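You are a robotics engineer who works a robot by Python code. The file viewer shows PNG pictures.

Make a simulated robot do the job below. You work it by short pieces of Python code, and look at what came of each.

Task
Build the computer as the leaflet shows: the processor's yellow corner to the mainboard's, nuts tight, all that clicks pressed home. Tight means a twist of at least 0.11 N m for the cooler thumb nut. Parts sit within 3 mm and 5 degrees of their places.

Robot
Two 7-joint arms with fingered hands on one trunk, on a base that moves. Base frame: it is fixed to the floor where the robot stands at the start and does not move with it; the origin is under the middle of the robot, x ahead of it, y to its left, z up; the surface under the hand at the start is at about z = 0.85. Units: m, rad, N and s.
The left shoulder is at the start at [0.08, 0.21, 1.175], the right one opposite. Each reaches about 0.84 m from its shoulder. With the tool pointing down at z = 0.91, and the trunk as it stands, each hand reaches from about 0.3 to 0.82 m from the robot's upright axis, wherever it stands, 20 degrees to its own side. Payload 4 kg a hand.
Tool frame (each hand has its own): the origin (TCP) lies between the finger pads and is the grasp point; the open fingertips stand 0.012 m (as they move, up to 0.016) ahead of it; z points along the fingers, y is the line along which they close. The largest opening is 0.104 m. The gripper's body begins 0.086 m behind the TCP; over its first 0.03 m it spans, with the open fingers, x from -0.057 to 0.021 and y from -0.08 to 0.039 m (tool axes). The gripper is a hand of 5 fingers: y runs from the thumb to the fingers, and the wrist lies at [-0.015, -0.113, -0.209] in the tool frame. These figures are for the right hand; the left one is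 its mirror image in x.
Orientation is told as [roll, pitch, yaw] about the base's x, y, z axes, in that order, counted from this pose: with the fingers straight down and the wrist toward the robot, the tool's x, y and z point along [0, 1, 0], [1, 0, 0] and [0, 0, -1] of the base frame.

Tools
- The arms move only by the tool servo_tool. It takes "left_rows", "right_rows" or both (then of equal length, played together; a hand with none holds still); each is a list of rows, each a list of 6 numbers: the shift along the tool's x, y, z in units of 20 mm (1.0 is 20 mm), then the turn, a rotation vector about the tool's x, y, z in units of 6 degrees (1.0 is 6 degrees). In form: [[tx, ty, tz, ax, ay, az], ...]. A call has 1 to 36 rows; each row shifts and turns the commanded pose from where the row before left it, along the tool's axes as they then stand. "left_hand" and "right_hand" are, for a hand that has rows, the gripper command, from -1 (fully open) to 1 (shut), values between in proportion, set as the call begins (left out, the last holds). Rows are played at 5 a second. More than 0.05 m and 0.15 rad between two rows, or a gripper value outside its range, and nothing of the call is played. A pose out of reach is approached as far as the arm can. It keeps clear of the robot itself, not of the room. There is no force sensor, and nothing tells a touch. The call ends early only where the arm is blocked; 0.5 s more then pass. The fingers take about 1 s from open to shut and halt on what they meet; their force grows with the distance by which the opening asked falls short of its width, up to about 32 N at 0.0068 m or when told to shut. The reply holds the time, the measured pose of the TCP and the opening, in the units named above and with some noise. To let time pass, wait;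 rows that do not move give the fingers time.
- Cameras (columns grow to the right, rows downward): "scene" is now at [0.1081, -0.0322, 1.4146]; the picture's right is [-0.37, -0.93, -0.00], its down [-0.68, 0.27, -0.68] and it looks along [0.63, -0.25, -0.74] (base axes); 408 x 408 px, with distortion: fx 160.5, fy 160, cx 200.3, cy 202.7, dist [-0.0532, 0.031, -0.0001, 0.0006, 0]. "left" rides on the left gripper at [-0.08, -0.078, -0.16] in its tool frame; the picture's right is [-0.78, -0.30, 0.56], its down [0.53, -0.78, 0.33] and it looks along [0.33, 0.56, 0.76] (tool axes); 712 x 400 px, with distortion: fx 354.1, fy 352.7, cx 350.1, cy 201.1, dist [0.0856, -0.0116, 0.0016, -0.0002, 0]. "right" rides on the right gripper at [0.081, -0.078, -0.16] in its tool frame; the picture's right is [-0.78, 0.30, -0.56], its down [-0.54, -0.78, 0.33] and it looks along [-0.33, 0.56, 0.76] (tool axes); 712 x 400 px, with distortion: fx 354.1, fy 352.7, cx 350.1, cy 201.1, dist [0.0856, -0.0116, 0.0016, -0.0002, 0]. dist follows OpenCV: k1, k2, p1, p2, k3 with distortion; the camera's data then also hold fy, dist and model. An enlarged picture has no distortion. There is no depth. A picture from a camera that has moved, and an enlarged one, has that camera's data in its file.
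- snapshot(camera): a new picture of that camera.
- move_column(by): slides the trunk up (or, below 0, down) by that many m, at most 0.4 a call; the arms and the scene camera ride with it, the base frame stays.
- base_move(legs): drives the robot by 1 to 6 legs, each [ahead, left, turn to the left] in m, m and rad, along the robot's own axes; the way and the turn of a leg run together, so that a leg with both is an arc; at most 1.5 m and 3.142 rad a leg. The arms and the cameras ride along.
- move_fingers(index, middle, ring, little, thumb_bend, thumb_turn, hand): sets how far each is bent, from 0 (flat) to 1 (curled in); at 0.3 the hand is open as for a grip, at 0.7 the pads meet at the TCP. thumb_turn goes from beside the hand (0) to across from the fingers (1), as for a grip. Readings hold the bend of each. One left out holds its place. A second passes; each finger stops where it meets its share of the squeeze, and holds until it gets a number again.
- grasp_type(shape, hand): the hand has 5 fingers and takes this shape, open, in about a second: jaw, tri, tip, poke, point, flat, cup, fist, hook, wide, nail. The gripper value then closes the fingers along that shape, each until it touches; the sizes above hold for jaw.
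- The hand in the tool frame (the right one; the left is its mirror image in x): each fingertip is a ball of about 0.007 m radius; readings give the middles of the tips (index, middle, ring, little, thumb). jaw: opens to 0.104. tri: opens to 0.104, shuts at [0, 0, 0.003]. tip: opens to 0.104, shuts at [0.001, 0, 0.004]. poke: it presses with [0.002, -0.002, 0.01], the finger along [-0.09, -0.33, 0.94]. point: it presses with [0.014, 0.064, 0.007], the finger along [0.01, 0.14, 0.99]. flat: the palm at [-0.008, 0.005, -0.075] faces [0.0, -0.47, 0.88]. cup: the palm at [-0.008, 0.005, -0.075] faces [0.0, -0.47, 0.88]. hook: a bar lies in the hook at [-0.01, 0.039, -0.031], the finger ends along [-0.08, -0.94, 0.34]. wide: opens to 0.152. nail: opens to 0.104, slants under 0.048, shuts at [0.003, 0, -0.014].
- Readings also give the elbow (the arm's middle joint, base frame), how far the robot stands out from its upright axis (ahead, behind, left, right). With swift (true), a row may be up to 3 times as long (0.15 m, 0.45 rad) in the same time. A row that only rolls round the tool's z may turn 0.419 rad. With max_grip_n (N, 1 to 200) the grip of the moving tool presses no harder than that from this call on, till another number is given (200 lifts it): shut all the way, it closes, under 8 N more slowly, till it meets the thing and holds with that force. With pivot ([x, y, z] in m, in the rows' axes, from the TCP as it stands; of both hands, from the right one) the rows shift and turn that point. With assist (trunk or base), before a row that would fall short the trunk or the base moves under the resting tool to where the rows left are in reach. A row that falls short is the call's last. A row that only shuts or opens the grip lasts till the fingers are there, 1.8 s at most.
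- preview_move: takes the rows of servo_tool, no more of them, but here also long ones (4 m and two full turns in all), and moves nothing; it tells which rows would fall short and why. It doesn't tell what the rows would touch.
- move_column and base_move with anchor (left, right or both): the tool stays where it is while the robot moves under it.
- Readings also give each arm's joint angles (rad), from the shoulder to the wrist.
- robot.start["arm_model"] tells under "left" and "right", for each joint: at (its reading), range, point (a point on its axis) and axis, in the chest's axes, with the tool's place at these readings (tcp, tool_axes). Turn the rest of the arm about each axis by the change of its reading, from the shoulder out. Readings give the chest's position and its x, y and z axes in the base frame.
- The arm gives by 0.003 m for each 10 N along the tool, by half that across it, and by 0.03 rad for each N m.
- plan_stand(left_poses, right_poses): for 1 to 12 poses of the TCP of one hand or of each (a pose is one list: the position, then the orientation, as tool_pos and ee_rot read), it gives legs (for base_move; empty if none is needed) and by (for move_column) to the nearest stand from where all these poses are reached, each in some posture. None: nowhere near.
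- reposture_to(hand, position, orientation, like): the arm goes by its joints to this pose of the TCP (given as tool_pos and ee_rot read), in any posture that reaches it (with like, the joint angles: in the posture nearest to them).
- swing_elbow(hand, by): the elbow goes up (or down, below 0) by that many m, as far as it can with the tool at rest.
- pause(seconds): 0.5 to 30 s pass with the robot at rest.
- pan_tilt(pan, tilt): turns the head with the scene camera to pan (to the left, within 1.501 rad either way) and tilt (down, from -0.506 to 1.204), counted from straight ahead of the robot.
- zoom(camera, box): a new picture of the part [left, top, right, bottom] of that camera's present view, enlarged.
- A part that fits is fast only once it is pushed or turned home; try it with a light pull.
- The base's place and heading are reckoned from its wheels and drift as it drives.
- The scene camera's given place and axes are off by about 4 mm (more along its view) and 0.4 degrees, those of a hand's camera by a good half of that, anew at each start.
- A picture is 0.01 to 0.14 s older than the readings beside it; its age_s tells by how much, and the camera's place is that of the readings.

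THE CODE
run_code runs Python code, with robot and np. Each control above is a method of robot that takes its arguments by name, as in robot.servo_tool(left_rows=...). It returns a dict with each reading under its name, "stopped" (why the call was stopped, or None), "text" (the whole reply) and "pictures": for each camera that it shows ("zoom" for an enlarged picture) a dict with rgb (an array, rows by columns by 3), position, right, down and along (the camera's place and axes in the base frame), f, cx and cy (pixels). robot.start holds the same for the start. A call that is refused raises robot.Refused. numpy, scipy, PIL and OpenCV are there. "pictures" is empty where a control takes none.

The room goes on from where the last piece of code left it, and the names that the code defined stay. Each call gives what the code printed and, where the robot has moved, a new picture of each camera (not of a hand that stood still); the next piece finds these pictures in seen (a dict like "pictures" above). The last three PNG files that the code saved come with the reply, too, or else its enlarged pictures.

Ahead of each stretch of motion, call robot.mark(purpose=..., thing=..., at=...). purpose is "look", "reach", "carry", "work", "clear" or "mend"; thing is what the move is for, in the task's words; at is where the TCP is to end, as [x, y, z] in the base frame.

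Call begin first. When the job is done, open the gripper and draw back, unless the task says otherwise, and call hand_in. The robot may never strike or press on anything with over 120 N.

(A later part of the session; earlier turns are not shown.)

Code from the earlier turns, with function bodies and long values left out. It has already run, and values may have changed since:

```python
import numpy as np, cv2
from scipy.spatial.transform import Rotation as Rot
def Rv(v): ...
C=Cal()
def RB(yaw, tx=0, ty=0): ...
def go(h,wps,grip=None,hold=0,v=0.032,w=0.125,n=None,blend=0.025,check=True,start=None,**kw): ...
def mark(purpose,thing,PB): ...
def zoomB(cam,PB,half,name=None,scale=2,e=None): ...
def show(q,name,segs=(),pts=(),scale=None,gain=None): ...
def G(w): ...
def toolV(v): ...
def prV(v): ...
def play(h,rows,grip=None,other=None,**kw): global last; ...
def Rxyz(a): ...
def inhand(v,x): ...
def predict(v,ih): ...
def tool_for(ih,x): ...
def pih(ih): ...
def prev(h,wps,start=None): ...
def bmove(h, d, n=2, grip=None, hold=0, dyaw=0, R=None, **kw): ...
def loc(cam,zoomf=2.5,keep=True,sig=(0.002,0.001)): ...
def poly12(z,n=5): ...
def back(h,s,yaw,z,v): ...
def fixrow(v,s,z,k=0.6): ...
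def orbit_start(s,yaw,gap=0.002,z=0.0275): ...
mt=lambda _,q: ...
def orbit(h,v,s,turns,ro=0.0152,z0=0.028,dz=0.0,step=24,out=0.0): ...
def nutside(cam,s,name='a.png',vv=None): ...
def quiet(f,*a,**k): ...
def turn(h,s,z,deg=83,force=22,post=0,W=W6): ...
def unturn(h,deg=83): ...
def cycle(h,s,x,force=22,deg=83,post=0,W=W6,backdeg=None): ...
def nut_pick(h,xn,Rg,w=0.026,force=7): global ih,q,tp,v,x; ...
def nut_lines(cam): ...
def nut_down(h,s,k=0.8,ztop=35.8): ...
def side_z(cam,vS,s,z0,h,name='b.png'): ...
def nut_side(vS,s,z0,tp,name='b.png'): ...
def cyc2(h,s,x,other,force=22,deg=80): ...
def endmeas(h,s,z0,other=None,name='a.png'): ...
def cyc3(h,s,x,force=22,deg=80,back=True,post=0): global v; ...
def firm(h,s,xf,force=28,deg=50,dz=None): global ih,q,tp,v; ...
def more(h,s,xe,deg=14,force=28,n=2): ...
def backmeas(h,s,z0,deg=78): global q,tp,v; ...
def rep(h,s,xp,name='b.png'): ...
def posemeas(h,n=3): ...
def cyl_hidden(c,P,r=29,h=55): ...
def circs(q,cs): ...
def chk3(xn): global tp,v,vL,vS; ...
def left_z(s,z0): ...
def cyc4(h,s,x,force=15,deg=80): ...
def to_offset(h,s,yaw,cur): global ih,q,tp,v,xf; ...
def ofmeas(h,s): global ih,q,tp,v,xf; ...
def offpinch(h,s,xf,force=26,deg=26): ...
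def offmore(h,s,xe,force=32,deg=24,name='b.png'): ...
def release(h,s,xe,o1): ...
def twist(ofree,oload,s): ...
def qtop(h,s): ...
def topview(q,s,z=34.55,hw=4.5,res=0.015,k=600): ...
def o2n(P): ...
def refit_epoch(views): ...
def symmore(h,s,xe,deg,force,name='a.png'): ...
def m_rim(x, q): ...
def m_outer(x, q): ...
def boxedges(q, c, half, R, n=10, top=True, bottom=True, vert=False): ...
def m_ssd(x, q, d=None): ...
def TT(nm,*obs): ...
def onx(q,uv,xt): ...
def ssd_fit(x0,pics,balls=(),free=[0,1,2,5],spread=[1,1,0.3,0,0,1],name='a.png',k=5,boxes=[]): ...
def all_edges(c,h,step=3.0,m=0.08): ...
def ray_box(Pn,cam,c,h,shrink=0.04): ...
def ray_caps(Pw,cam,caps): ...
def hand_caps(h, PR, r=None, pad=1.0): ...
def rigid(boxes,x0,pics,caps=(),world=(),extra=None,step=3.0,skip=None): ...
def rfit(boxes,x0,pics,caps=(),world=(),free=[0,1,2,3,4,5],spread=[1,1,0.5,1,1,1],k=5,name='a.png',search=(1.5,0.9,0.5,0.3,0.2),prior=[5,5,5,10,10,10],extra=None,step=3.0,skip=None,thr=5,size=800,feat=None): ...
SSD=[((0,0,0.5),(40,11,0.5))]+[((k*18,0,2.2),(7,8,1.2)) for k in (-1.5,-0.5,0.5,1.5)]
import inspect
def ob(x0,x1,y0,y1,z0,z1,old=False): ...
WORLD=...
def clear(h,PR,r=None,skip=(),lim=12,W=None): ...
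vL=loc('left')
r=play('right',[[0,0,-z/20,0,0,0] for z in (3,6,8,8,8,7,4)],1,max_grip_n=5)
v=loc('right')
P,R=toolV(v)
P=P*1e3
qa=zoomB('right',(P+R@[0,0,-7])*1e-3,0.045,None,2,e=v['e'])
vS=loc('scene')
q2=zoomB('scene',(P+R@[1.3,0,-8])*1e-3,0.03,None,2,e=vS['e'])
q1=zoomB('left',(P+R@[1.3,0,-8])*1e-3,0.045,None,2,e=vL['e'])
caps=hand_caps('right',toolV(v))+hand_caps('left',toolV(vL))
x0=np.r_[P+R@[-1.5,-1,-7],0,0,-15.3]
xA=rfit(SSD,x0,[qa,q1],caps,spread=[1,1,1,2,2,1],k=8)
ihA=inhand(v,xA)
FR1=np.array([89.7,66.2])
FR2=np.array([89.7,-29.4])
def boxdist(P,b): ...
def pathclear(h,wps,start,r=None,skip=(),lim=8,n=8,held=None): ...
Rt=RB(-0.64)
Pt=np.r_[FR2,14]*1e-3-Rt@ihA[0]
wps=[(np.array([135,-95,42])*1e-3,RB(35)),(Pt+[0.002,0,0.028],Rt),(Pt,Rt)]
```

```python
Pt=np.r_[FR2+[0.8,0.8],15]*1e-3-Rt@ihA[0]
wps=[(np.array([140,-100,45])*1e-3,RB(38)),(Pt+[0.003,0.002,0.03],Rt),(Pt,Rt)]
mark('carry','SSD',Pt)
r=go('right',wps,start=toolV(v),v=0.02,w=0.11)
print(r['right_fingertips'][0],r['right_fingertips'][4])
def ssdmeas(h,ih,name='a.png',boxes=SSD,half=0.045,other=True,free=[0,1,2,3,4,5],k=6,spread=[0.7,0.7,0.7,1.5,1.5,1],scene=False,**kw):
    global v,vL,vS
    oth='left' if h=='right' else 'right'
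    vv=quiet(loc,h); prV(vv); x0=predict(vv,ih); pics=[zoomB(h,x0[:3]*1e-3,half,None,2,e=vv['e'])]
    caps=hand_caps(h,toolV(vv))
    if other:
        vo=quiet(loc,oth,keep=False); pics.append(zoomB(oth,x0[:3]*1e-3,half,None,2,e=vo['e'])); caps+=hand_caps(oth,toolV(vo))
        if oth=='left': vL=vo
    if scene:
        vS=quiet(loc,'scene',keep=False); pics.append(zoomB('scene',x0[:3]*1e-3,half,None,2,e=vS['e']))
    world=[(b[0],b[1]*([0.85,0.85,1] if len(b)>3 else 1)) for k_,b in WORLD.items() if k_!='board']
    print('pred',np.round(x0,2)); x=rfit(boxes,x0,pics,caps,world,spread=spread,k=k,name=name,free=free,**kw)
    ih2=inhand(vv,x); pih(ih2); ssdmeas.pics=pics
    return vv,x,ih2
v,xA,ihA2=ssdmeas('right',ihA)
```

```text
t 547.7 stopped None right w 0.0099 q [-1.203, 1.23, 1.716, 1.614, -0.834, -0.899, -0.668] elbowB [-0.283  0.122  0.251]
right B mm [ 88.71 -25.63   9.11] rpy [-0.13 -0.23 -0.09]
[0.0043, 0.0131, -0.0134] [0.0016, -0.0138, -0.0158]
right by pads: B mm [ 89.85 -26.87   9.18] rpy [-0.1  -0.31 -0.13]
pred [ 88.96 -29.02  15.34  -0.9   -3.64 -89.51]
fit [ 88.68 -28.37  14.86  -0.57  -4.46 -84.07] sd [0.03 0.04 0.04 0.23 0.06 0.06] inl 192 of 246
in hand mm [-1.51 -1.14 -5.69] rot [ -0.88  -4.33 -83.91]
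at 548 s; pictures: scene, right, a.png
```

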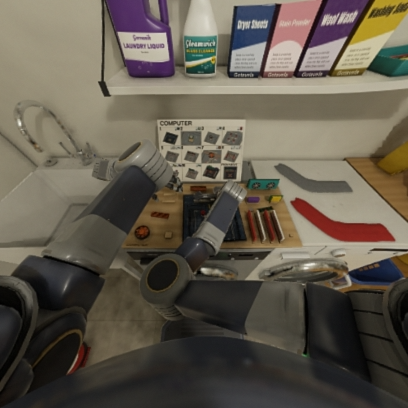

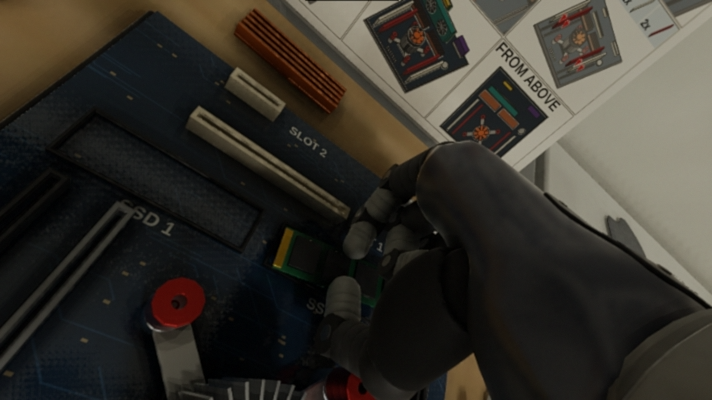

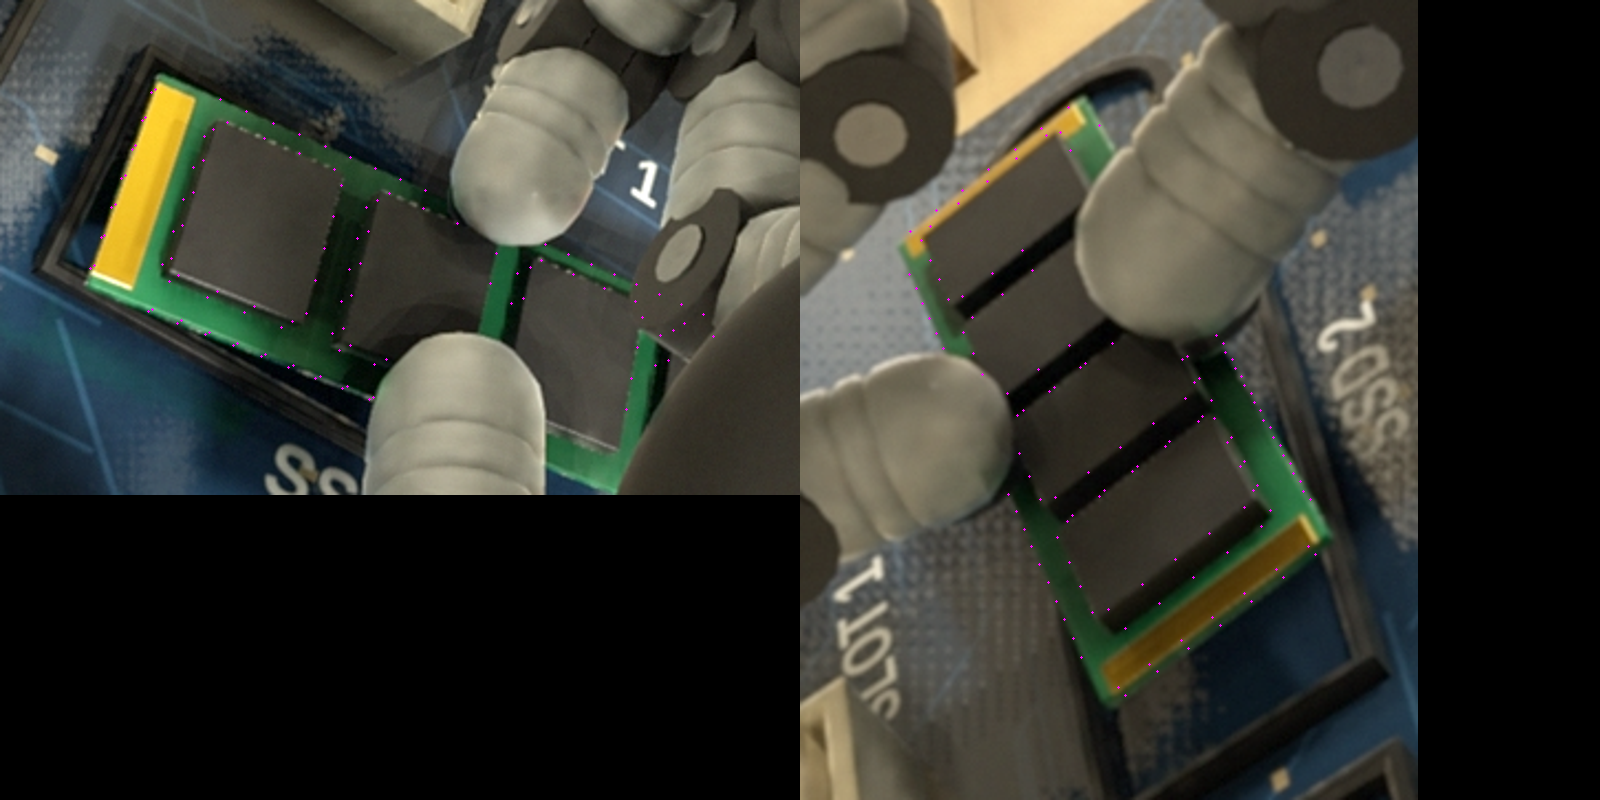

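```python
Pt,Rt=tool_for(ihA2,[FR2[0],FR2[1],4.2,0,-1.5,-90.5]); print(np.round(Pt*1e3,2),np.round(Rot.from_matrix(Rt@RB(0).T).as_euler('xyz',degrees=True),2),clear('right',(Pt,Rt)))
mark('carry','SSD',Pt)
r=go('right',[(Pt+[0,0,0.005],Rt),(Pt,Rt)],start=toolV(v),n=4,blend=0.004,max_grip_n=3.5,grip=1)
print(r['right_fingertips'][0],r['right_fingertips'][4])
v,xA,ihA3=ssdmeas('right',ihA2)
```

```text
[ 91.09 -27.75  -1.4 ] [ 2.91 -0.57 -6.56] ['board:idx_tip 5.0', 'slot1:idx_mid 4.4', 'nut1-1:th_mid 2.9']
t 548.8 stopped None right w 0.0099 q [-1.208, 1.23, 1.756, 1.6, -0.859, -0.833, -0.536] elbowB [-0.28   0.121  0.251]
right B mm [ 88.69 -25.7   -1.45] rpy [ 2.56 -0.34 -6.96]
[0.0043, 0.0131, -0.0134] [0.0016, -0.0138, -0.0158]
right by pads: B mm [ 90.65 -28.79  -0.99] rpy [ 2.6  -0.5  -7.03]
pred [ 89.26 -30.4    4.61  -0.11  -1.8  -90.97]
fit [ 89.3  -30.5    4.49   0.11  -1.93 -91.15] sd [0.03 0.04 0.04 0.18 0.05 0.06] inl 194 of 242
in hand mm [-1.61 -1.09 -5.57] rot [ -0.65  -4.47 -84.08]
at 549 s; pictures: scene, right, a.png
```

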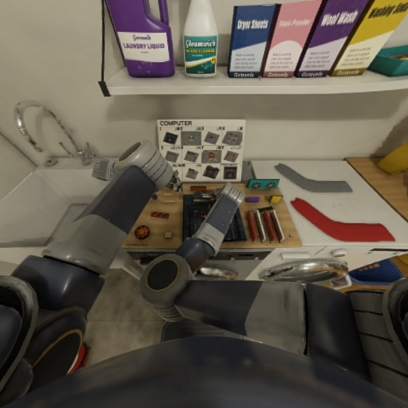

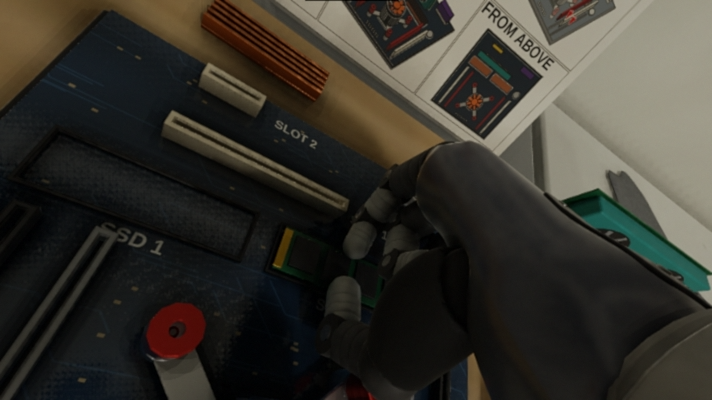

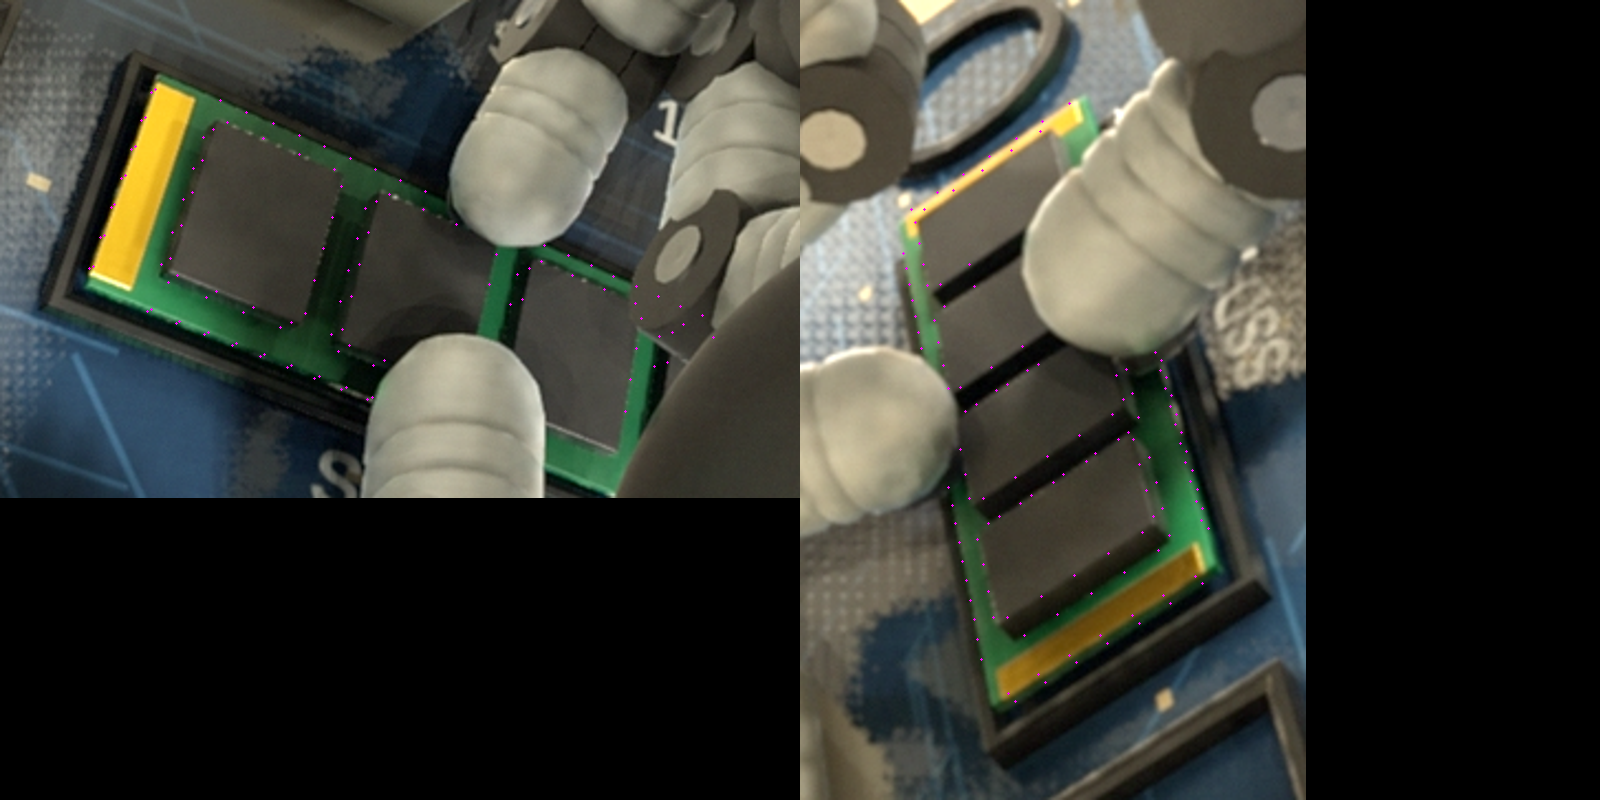

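```python
FRB=[((0,0,1.25),(41.85,13.2,1.25))]
caps=hand_caps('right',toolV(v))+hand_caps('left',toolV(vL))
RS=Rxyz(xA[3:6]); wS=[(xA[:3]+[0,0,1.7],np.array([11.5,40.5,2.5]))]
xF=rfit(FRB,[89.7,-29.4,0,0,0,-90],ssdmeas.pics,caps,wS,free=[0,1,5],spread=[0.3,0.3,0,0,0,0.3],k=3,search=(0.6,0.4,0.3),thr=3)
```

```text
fit [ 89.67 -29.73   0.     0.     0.   -90.17] sd [0.04 0.04 0.1 ] inl 69 of 76
at 549 s; pictures: a.png
```

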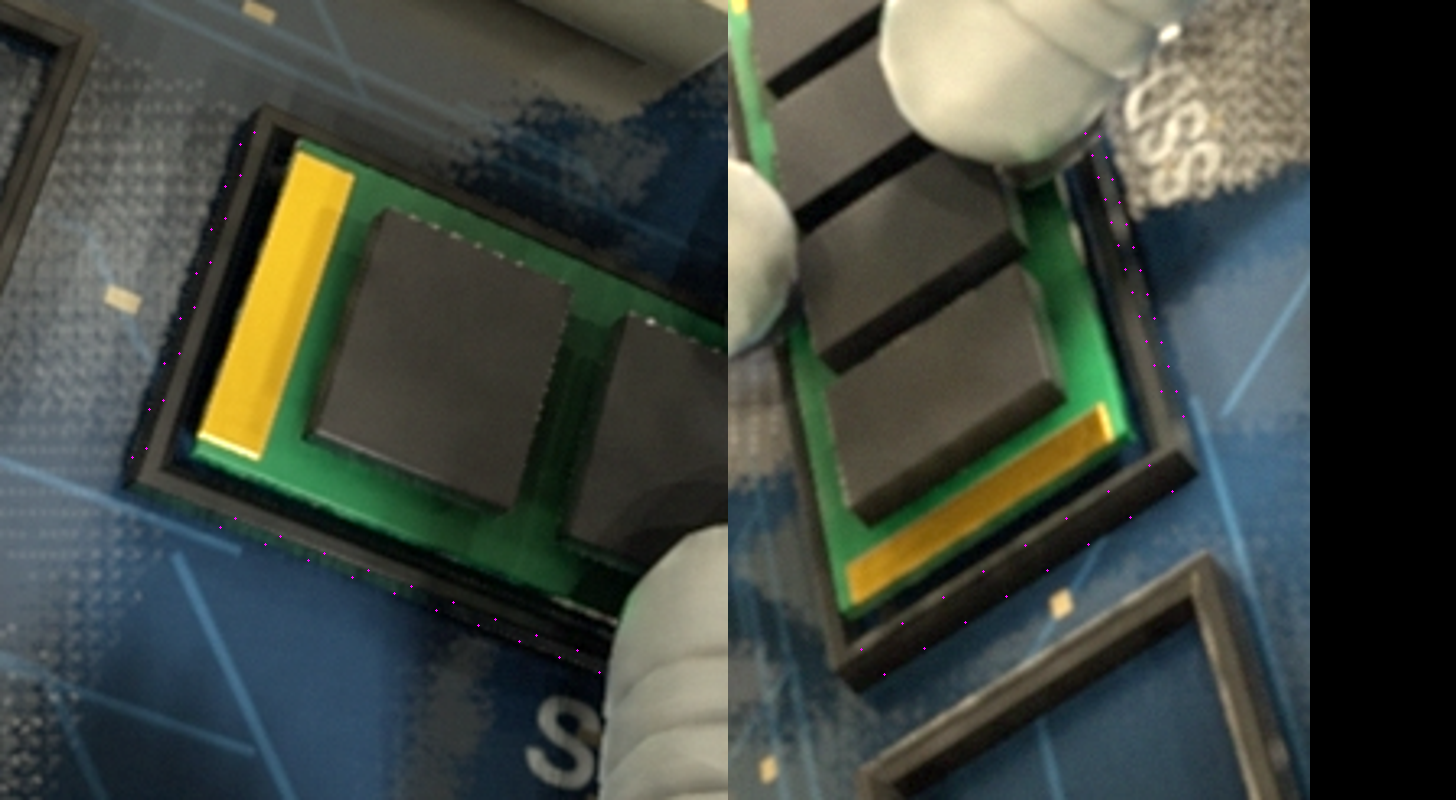

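```python
Pt,Rt=tool_for(ihA3,[89.7,-29.5,1.2,0,-0.7,-90.0]); print(np.round(Pt*1e3,2),np.round(Rot.from_matrix(Rt@RB(0).T).as_euler('xyz',degrees=True),2),clear('right',(Pt,Rt)))
r=go('right',[(Pt+[0,0,0.0025],Rt),(Pt,Rt)],start=toolV(v),n=4,blend=0.001)
print(r['right_fingertips'][0],r['right_fingertips'][4])
v,xA,ihA4=ssdmeas('right',ihA3)
```

```text
[ 91.01 -27.64  -4.25] [ 3.81 -0.26 -5.9 ] ['board:idx_tip 2.2', 'slot1:idx_mid 3.2', 'nut1-1:th_mid 1.6']
t 550.0 stopped None right w 0.0099 q [-1.196, 1.222, 1.758, 1.604, -0.798, -0.859, -0.585] elbowB [-0.28   0.124  0.248]
right B mm [ 89.69 -24.19  -1.77] rpy [ 4.11 -0.34 -5.77]
[0.0043, 0.0131, -0.0134] [0.0031, -0.0152, -0.015]
right by pads: B mm [ 91.17 -26.76  -3.09] rpy [ 4.15 -0.52 -5.8 ]
pred [ 89.84 -28.65   2.34   0.29  -0.39 -89.91]
fit [ 89.8  -28.48   2.44   0.71   0.2  -90.25] sd [0.03 0.04 0.04 0.21 0.06 0.07] inl 172 of 231
in hand mm [-1.44 -1.13 -5.66] rot [ -0.2   -3.89 -84.44]
at 550 s; pictures: scene, a.png
```

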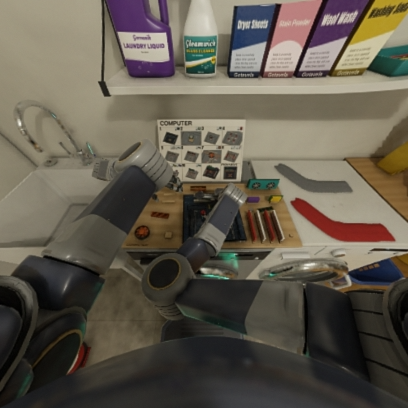

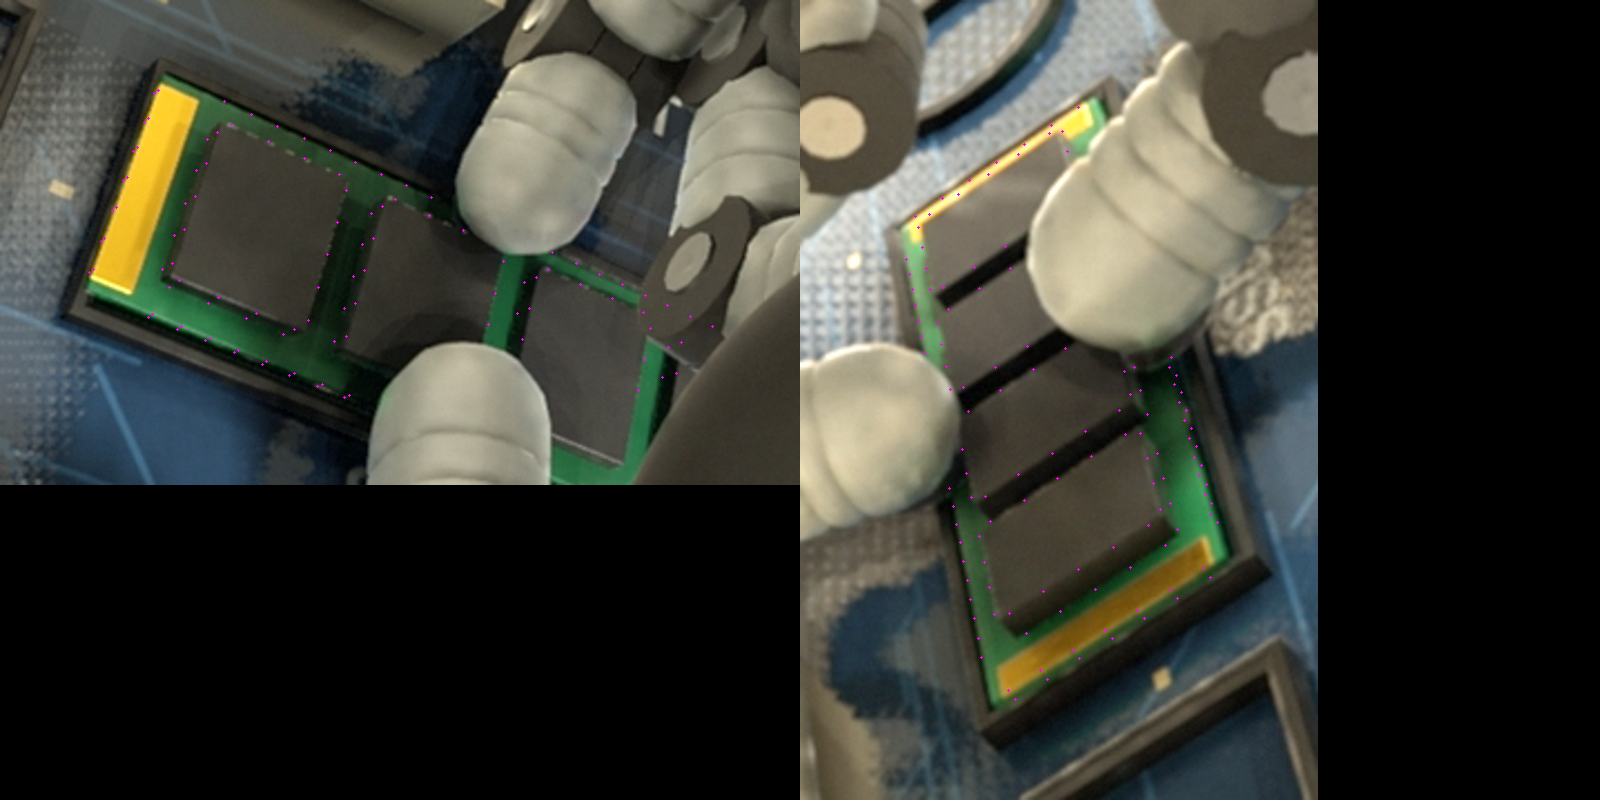

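```python
r=bmove('right',[-0.1,-0.9,-0.4],n=2)
print(r['right_fingertips'][0],r['right_fingertips'][4])
v,xA,ihA4=ssdmeas('right',ihA4)
```

```text
t 550.5 stopped None right w 0.0099 q [-1.194, 1.22, 1.758, 1.6, -0.801, -0.857, -0.581] elbowB [-0.28   0.124  0.248]
right B mm [ 89.78 -23.45  -3.28] rpy [ 4.07 -0.37 -5.86]
[0.0043, 0.0131, -0.0134] [0.0024, -0.0141, -0.0154]
right by pads: B mm [ 91.34 -27.18  -3.4 ] rpy [ 4.07 -0.49 -5.88]
pred [ 89.98 -28.89   2.14   0.68   0.12 -90.33]
fit [ 89.92 -28.73   2.24   0.07   0.46 -90.78] sd [0.03 0.04 0.04 0.18 0.06 0.06] inl 160 of 226
in hand mm [-1.27 -1.2  -5.76] rot [ -0.79  -3.56 -84.89]
at 551 s; pictures: scene, a.png
```

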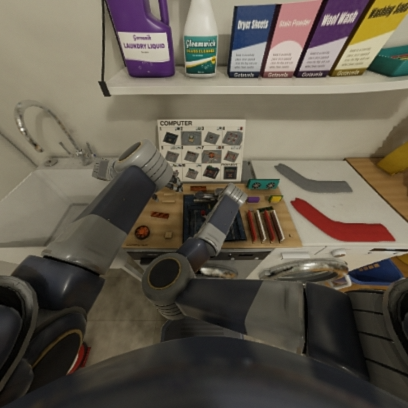

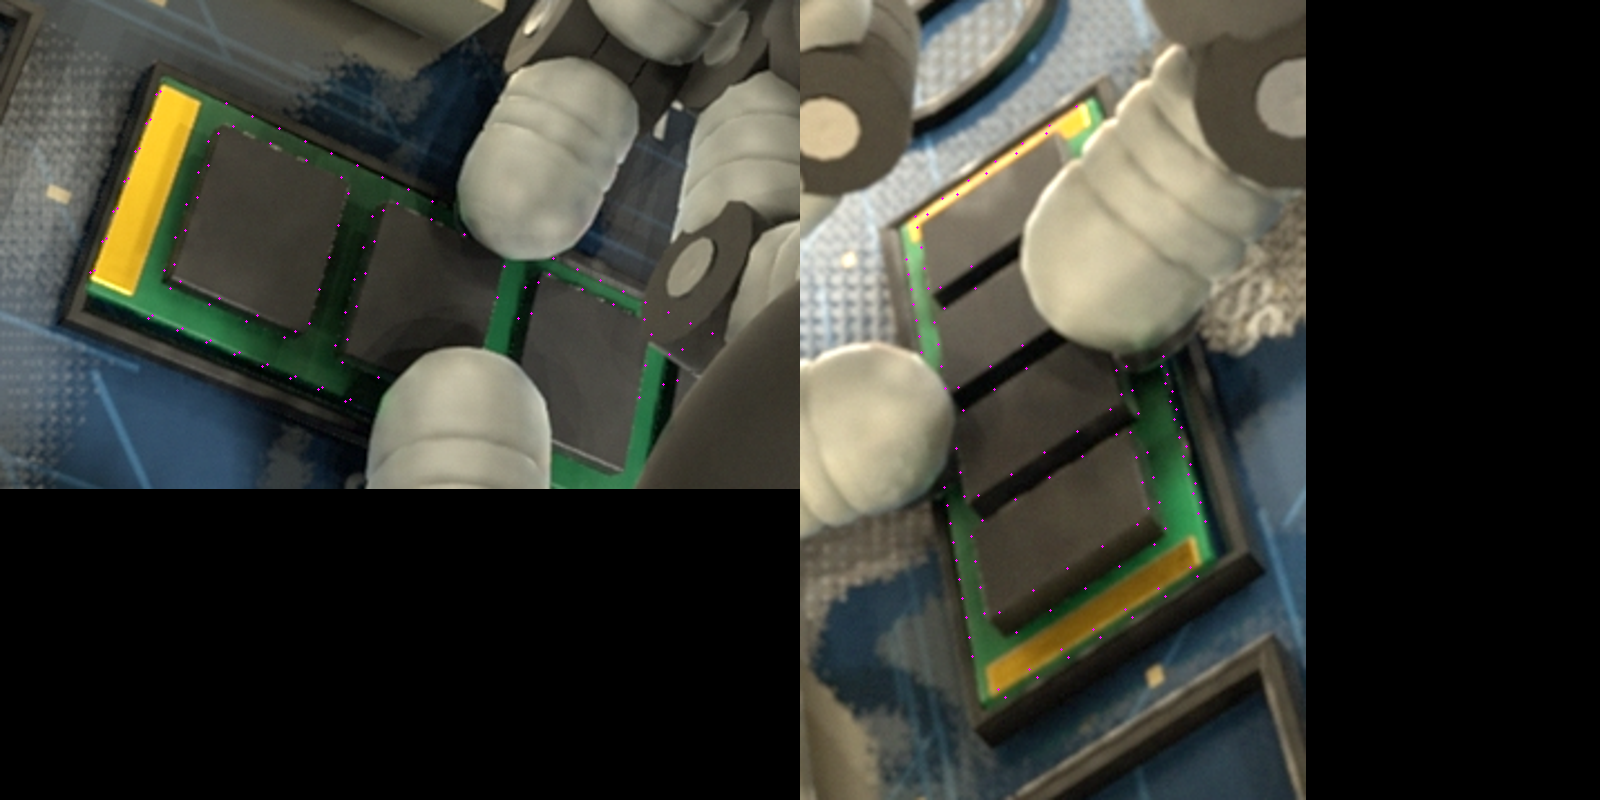

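```python
r=bmove('right',[-0.2,-1.0,0],n=2,dyaw=0.6)
print(r['right_fingertips'][0],r['right_fingertips'][4])
v,xA,ihA4=ssdmeas('right',ihA4)
```

```text
t 551.3 stopped None right w 0.01 q [-1.19, 1.218, 1.754, 1.6, -0.796, -0.866, -0.592] elbowB [-0.275  0.117  0.25 ]
right B mm [ 88.45 -25.2   -3.15] rpy [ 3.95 -0.15 -5.32]
[0.004, 0.0111, -0.0132] [0.0024, -0.0141, -0.0154]
right by pads: B mm [ 91.28 -27.88  -3.99] rpy [ 3.73 -0.19 -5.58]
pred [ 89.9  -29.4    1.66  -0.26   0.14 -90.49]
fit [ 90.31 -28.57   1.44   0.01   1.64 -90.11] sd [0.04 0.04 0.04 0.19 0.05 0.08] inl 154 of 220
in hand mm [-0.42 -0.87 -5.48] rot [ -0.54  -2.06 -84.53]
at 551 s; pictures: scene, a.png
```

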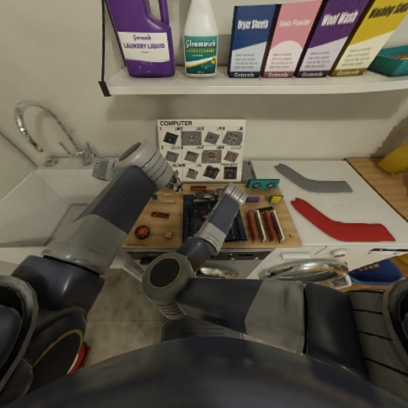

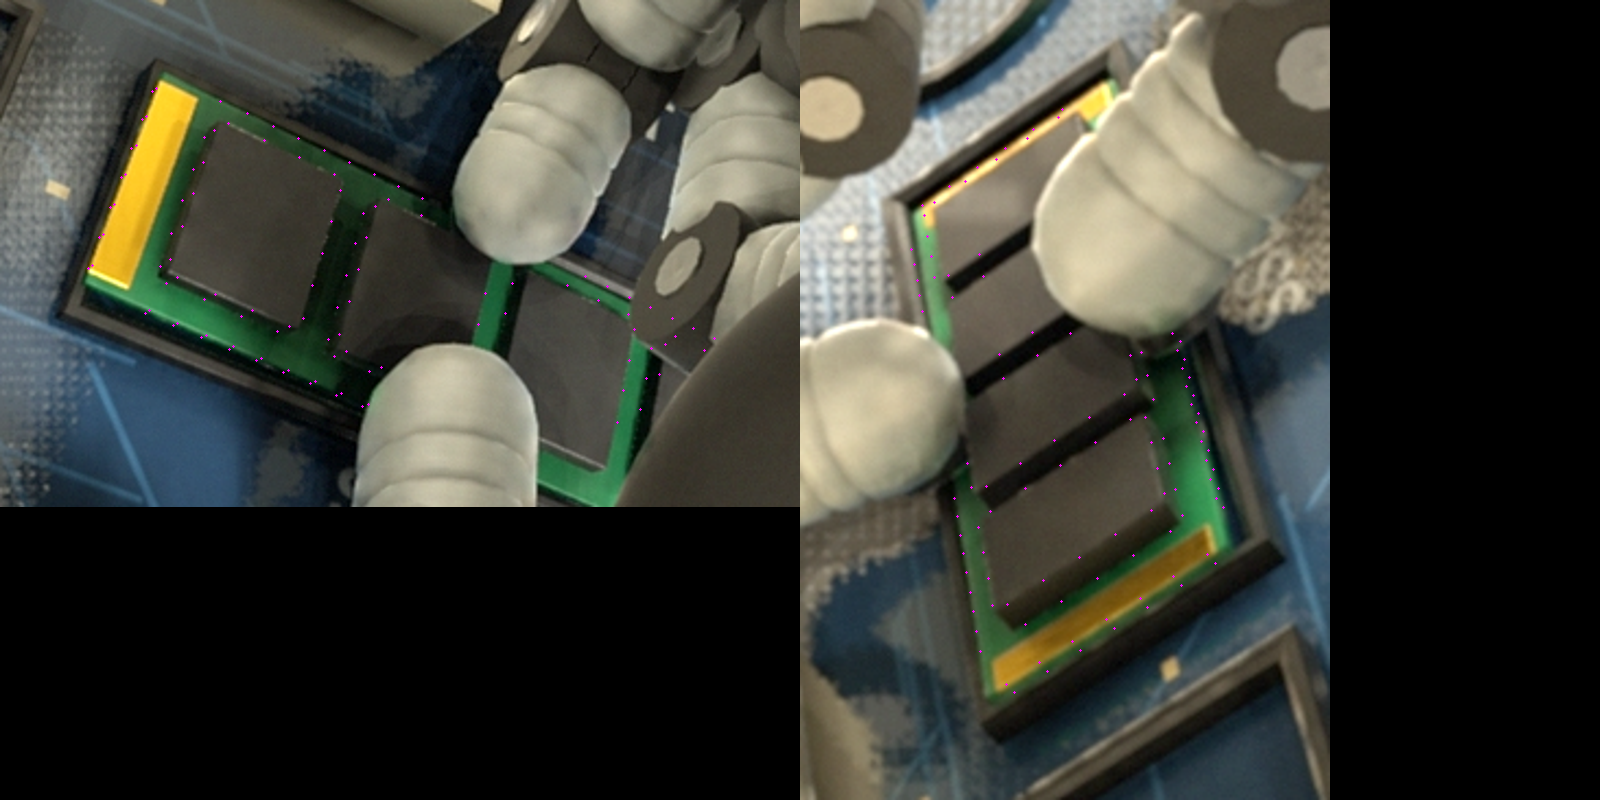

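```python
r=bmove('right',[-0.4,-1.6,0.5],n=3)
print(r['right_fingertips'][0],r['right_fingertips'][4])
v,xA,ihA4=ssdmeas('right',inhand(v,xA+[-0.2,-0.5,0,0,0,0]))
```

```text
t 552.1 stopped None right w 0.01 q [-1.189, 1.232, 1.765, 1.606, -0.798, -0.86, -0.609] elbowB [-0.276  0.117  0.25 ]
right B mm [ 89.4  -25.82  -3.22] rpy [ 3.92 -0.22 -5.33]
[0.004, 0.0111, -0.0132] [0.0043, -0.0141, -0.0138]
right by pads: B mm [ 91.16 -28.13  -3.68] rpy [ 3.93 -0.35 -5.28]
pred [ 89.99 -29.35   1.75   0.19   1.82 -89.8 ]
fit [ 90.29 -28.25   1.58  -0.15   1.76 -90.31] sd [0.04 0.05 0.05 0.22 0.06 0.08] inl 145 of 203
in hand mm [ 0.16 -0.82 -5.27] rot [ -0.84  -2.13 -85.04]
at 552 s; pictures: scene, a.png
```

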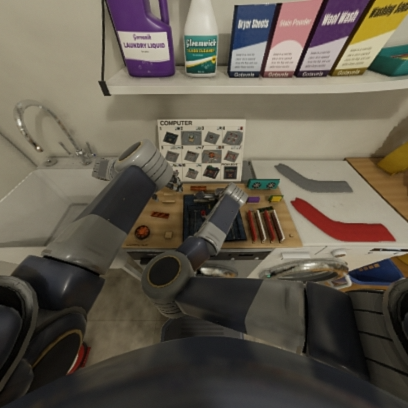

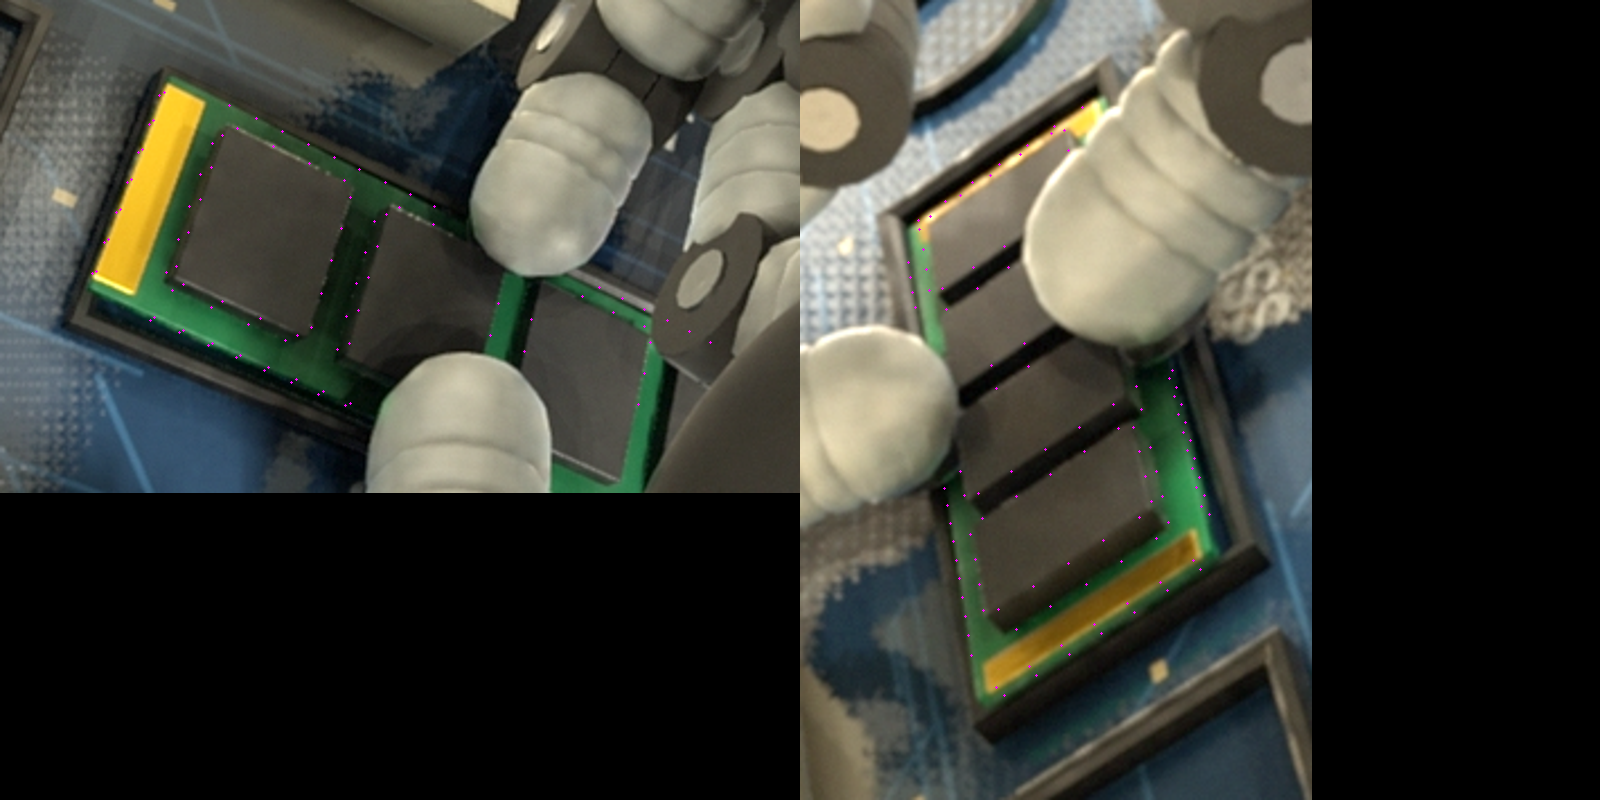

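```python
P,R=toolV(v)
piv=P+R@np.array([3.5,0,-6.5])*1e-3
Rr=Rv(np.radians([-5,0,0])); P2=piv+Rr@(P-piv)+np.array([0,1.3,0.2])*1e-3; R2=Rr@R
print(clear('right',(P,R)),clear('right',(P2-[0,0.0025,0],R2)))
r=go('right',[(P2,R2)],start=(P,R),n=4)
print(r['right_fingertips'][0],r['right_fingertips'][4])
v,xA,ihA4=ssdmeas('right',((xA[:3]*1e-3+[0,-0.0007,-0.0003]-P2+[0,0.002,0])@R2,R2.T@Rxyz(xA[3:])),k=10)
```

```text
['board:th_tip 1.8', 'slot1:idx_mid 3.7', 'nut1-1:th_mid 3.5'] ['board:th_tip 1.8', 'slot1:idx_mid 4.0', 'nut1-1:th_mid 4.9']
t 553.2 stopped None right w 0.01 q [-1.22, 1.225, 1.747, 1.583, -0.915, -0.808, -0.536] elbowB [-0.282  0.123  0.248]
right B mm [ 89.28 -27.2   -3.09] rpy [-1.09 -0.39 -5.09]
[0.0041, 0.011, -0.0138] [0.0025, -0.0141, -0.0155]
right by pads: B mm [ 90.8  -30.72  -4.35] rpy [-1.16 -0.52 -5.23]
pred [ 89.96 -30.26   0.13  -0.44   1.67 -90.32]
fit [ 90.08 -29.58   0.94   0.03   0.64 -89.29] sd [0.03 0.04 0.04 0.2  0.05 0.07] inl 164 of 224
in hand mm [ 0.97 -0.77 -5.32] rot [ -0.37   1.84 -84.06]
at 553 s; pictures: scene, right, a.png
```

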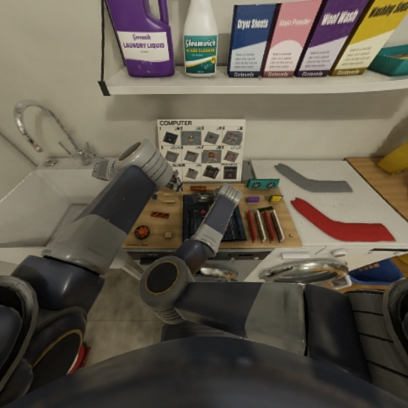

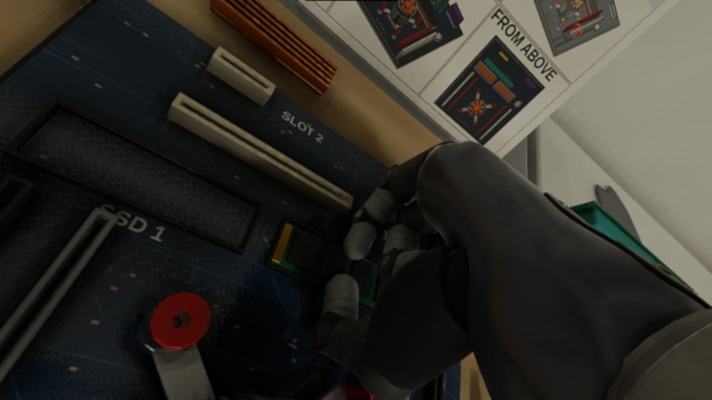

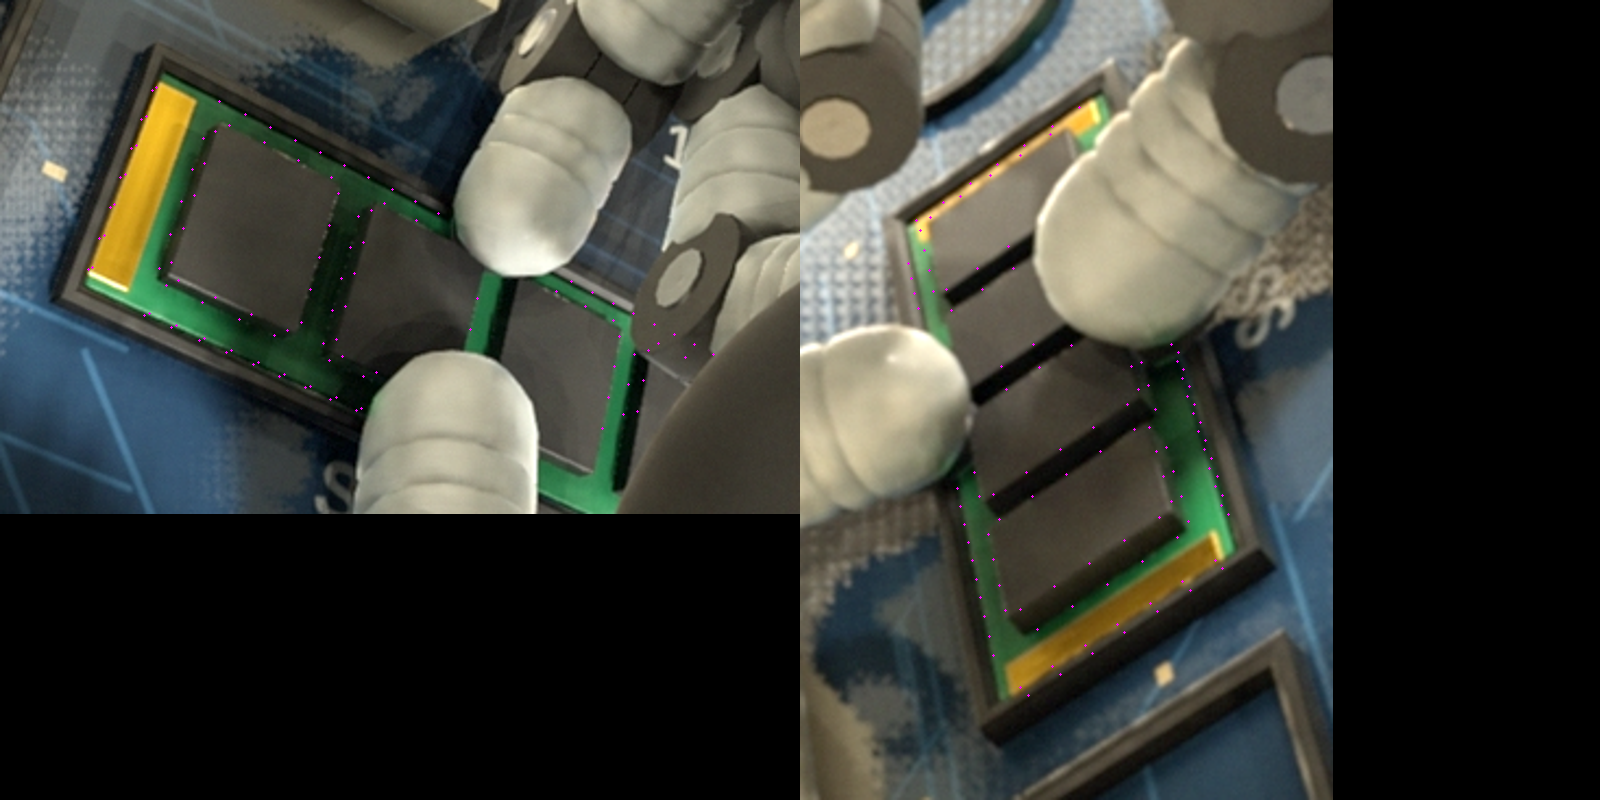

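```python
mark('work','SSD',np.array([90.5,-26,-8])*1e-3)
r=bmove('right',[0,0.6,0],n=2,grip=G(0.016))
print(r['right_fingertips'][0],r['right_fingertips'][4])
r=bmove('right',[0,3.5,5.5],n=2)
v,xA,_=ssdmeas('right',((np.array([89.7,-29.6,0.1])*1e-3-toolV(v)[0]-[0,0.004,0.005])@toolV(v)[1],toolV(v)[1].T@Rxyz([0,0,-90])),k=6)
```

```text
t 554.2 stopped None right w 0.0156 q [-1.223, 1.225, 1.747, 1.588, -0.909, -0.81, -0.539] elbowB [-0.285  0.124  0.246]
right B mm [ 87.9  -27.32  -4.21] rpy [-1.   -0.53 -4.99]
[0.0033, 0.0146, -0.0129] [0.0029, -0.0171, -0.0152]
t 555.1 stopped None right w 0.0165 q [-1.227, 1.236, 1.738, 1.587, -0.93, -0.815, -0.525] elbowB [-0.285  0.123  0.251]
right B mm [ 89.38 -23.79   2.56] rpy [-0.96 -0.63 -5.  ]
right by pads: B mm [ 91.06 -26.25   1.46] rpy [-0.98 -0.67 -5.03]
pred [ 89.97 -29.13   0.9    0.16   0.17 -89.8 ]
fit [ 90.19 -29.89  -0.07   0.2    0.11 -89.26] sd [0.03 0.04 0.04 0.21 0.08 0.07] inl 167 of 245
in hand mm [-3.67 -0.56  1.59] rot [ -0.37   1.15 -84.24]
at 555 s; pictures: scene, right, a.png
```

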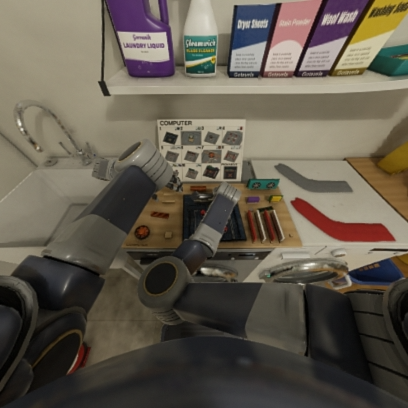

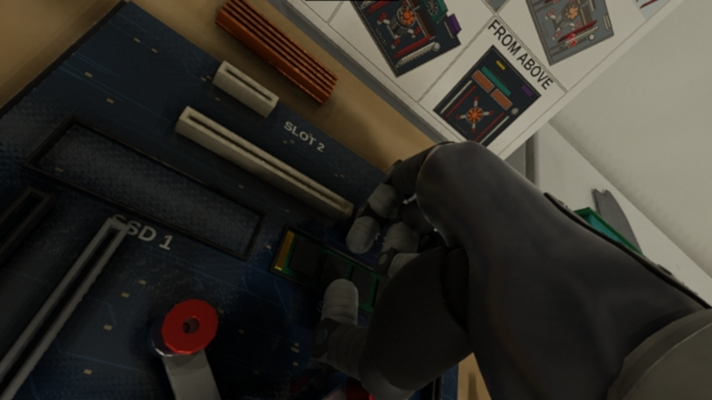

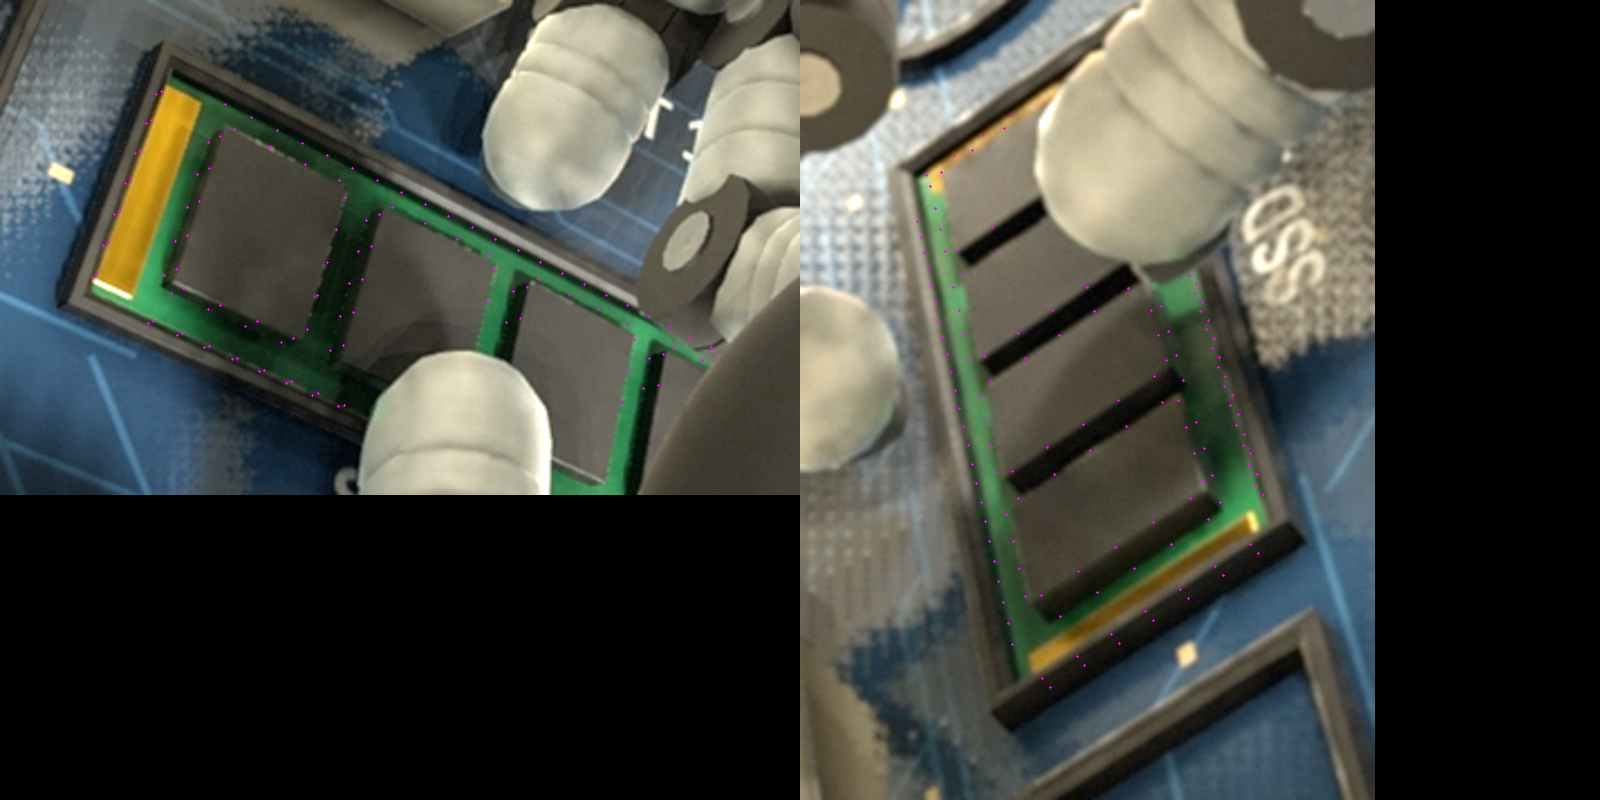

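```python
z0=toolV(v)[0][2]*1e3
r=play('right',[[0,0,z/20,0,0,0] for z in (0,0.8,2.2,2.5,2.5,2,1)],G(0.002),max_grip_n=25)
print(r['right_fingertips'][0],r['right_fingertips'][4])
v=loc('right'); prV(v); print('commanded z',z0-11)
vL=loc('left',keep=False); q1=zoomB('left',np.array([90,-27,8])*1e-3,0.045,None,2,e=vL['e']); show(q1,'b.png',gain=1.8)
```

```text
t 557.6 stopped None right w 0.0003 q [-1.225, 1.218, 1.745, 1.576, -0.908, -0.801, -0.525] elbowB [-0.286  0.123  0.25 ]
right B mm [ 90.07 -24.44  -4.79] rpy [-0.89 -0.95 -5.12]
[0.0044, 0.002, -0.015] [0.0027, -0.0066, -0.0164]
right pads 19 rms 0.87 e [2.07 0.89 0.37 2.16 0.26 1.06]
right by pads: B mm [ 91.29 -26.66  -4.27] rpy [-0.88 -1.08 -5.08]
commanded z -9.540174560568234
left pads 14 rms 0.72 e [-0.47 -0.83  0.5  -1.88  0.2  -0.55]
at 558 s; pictures: scene, right, b.png
```

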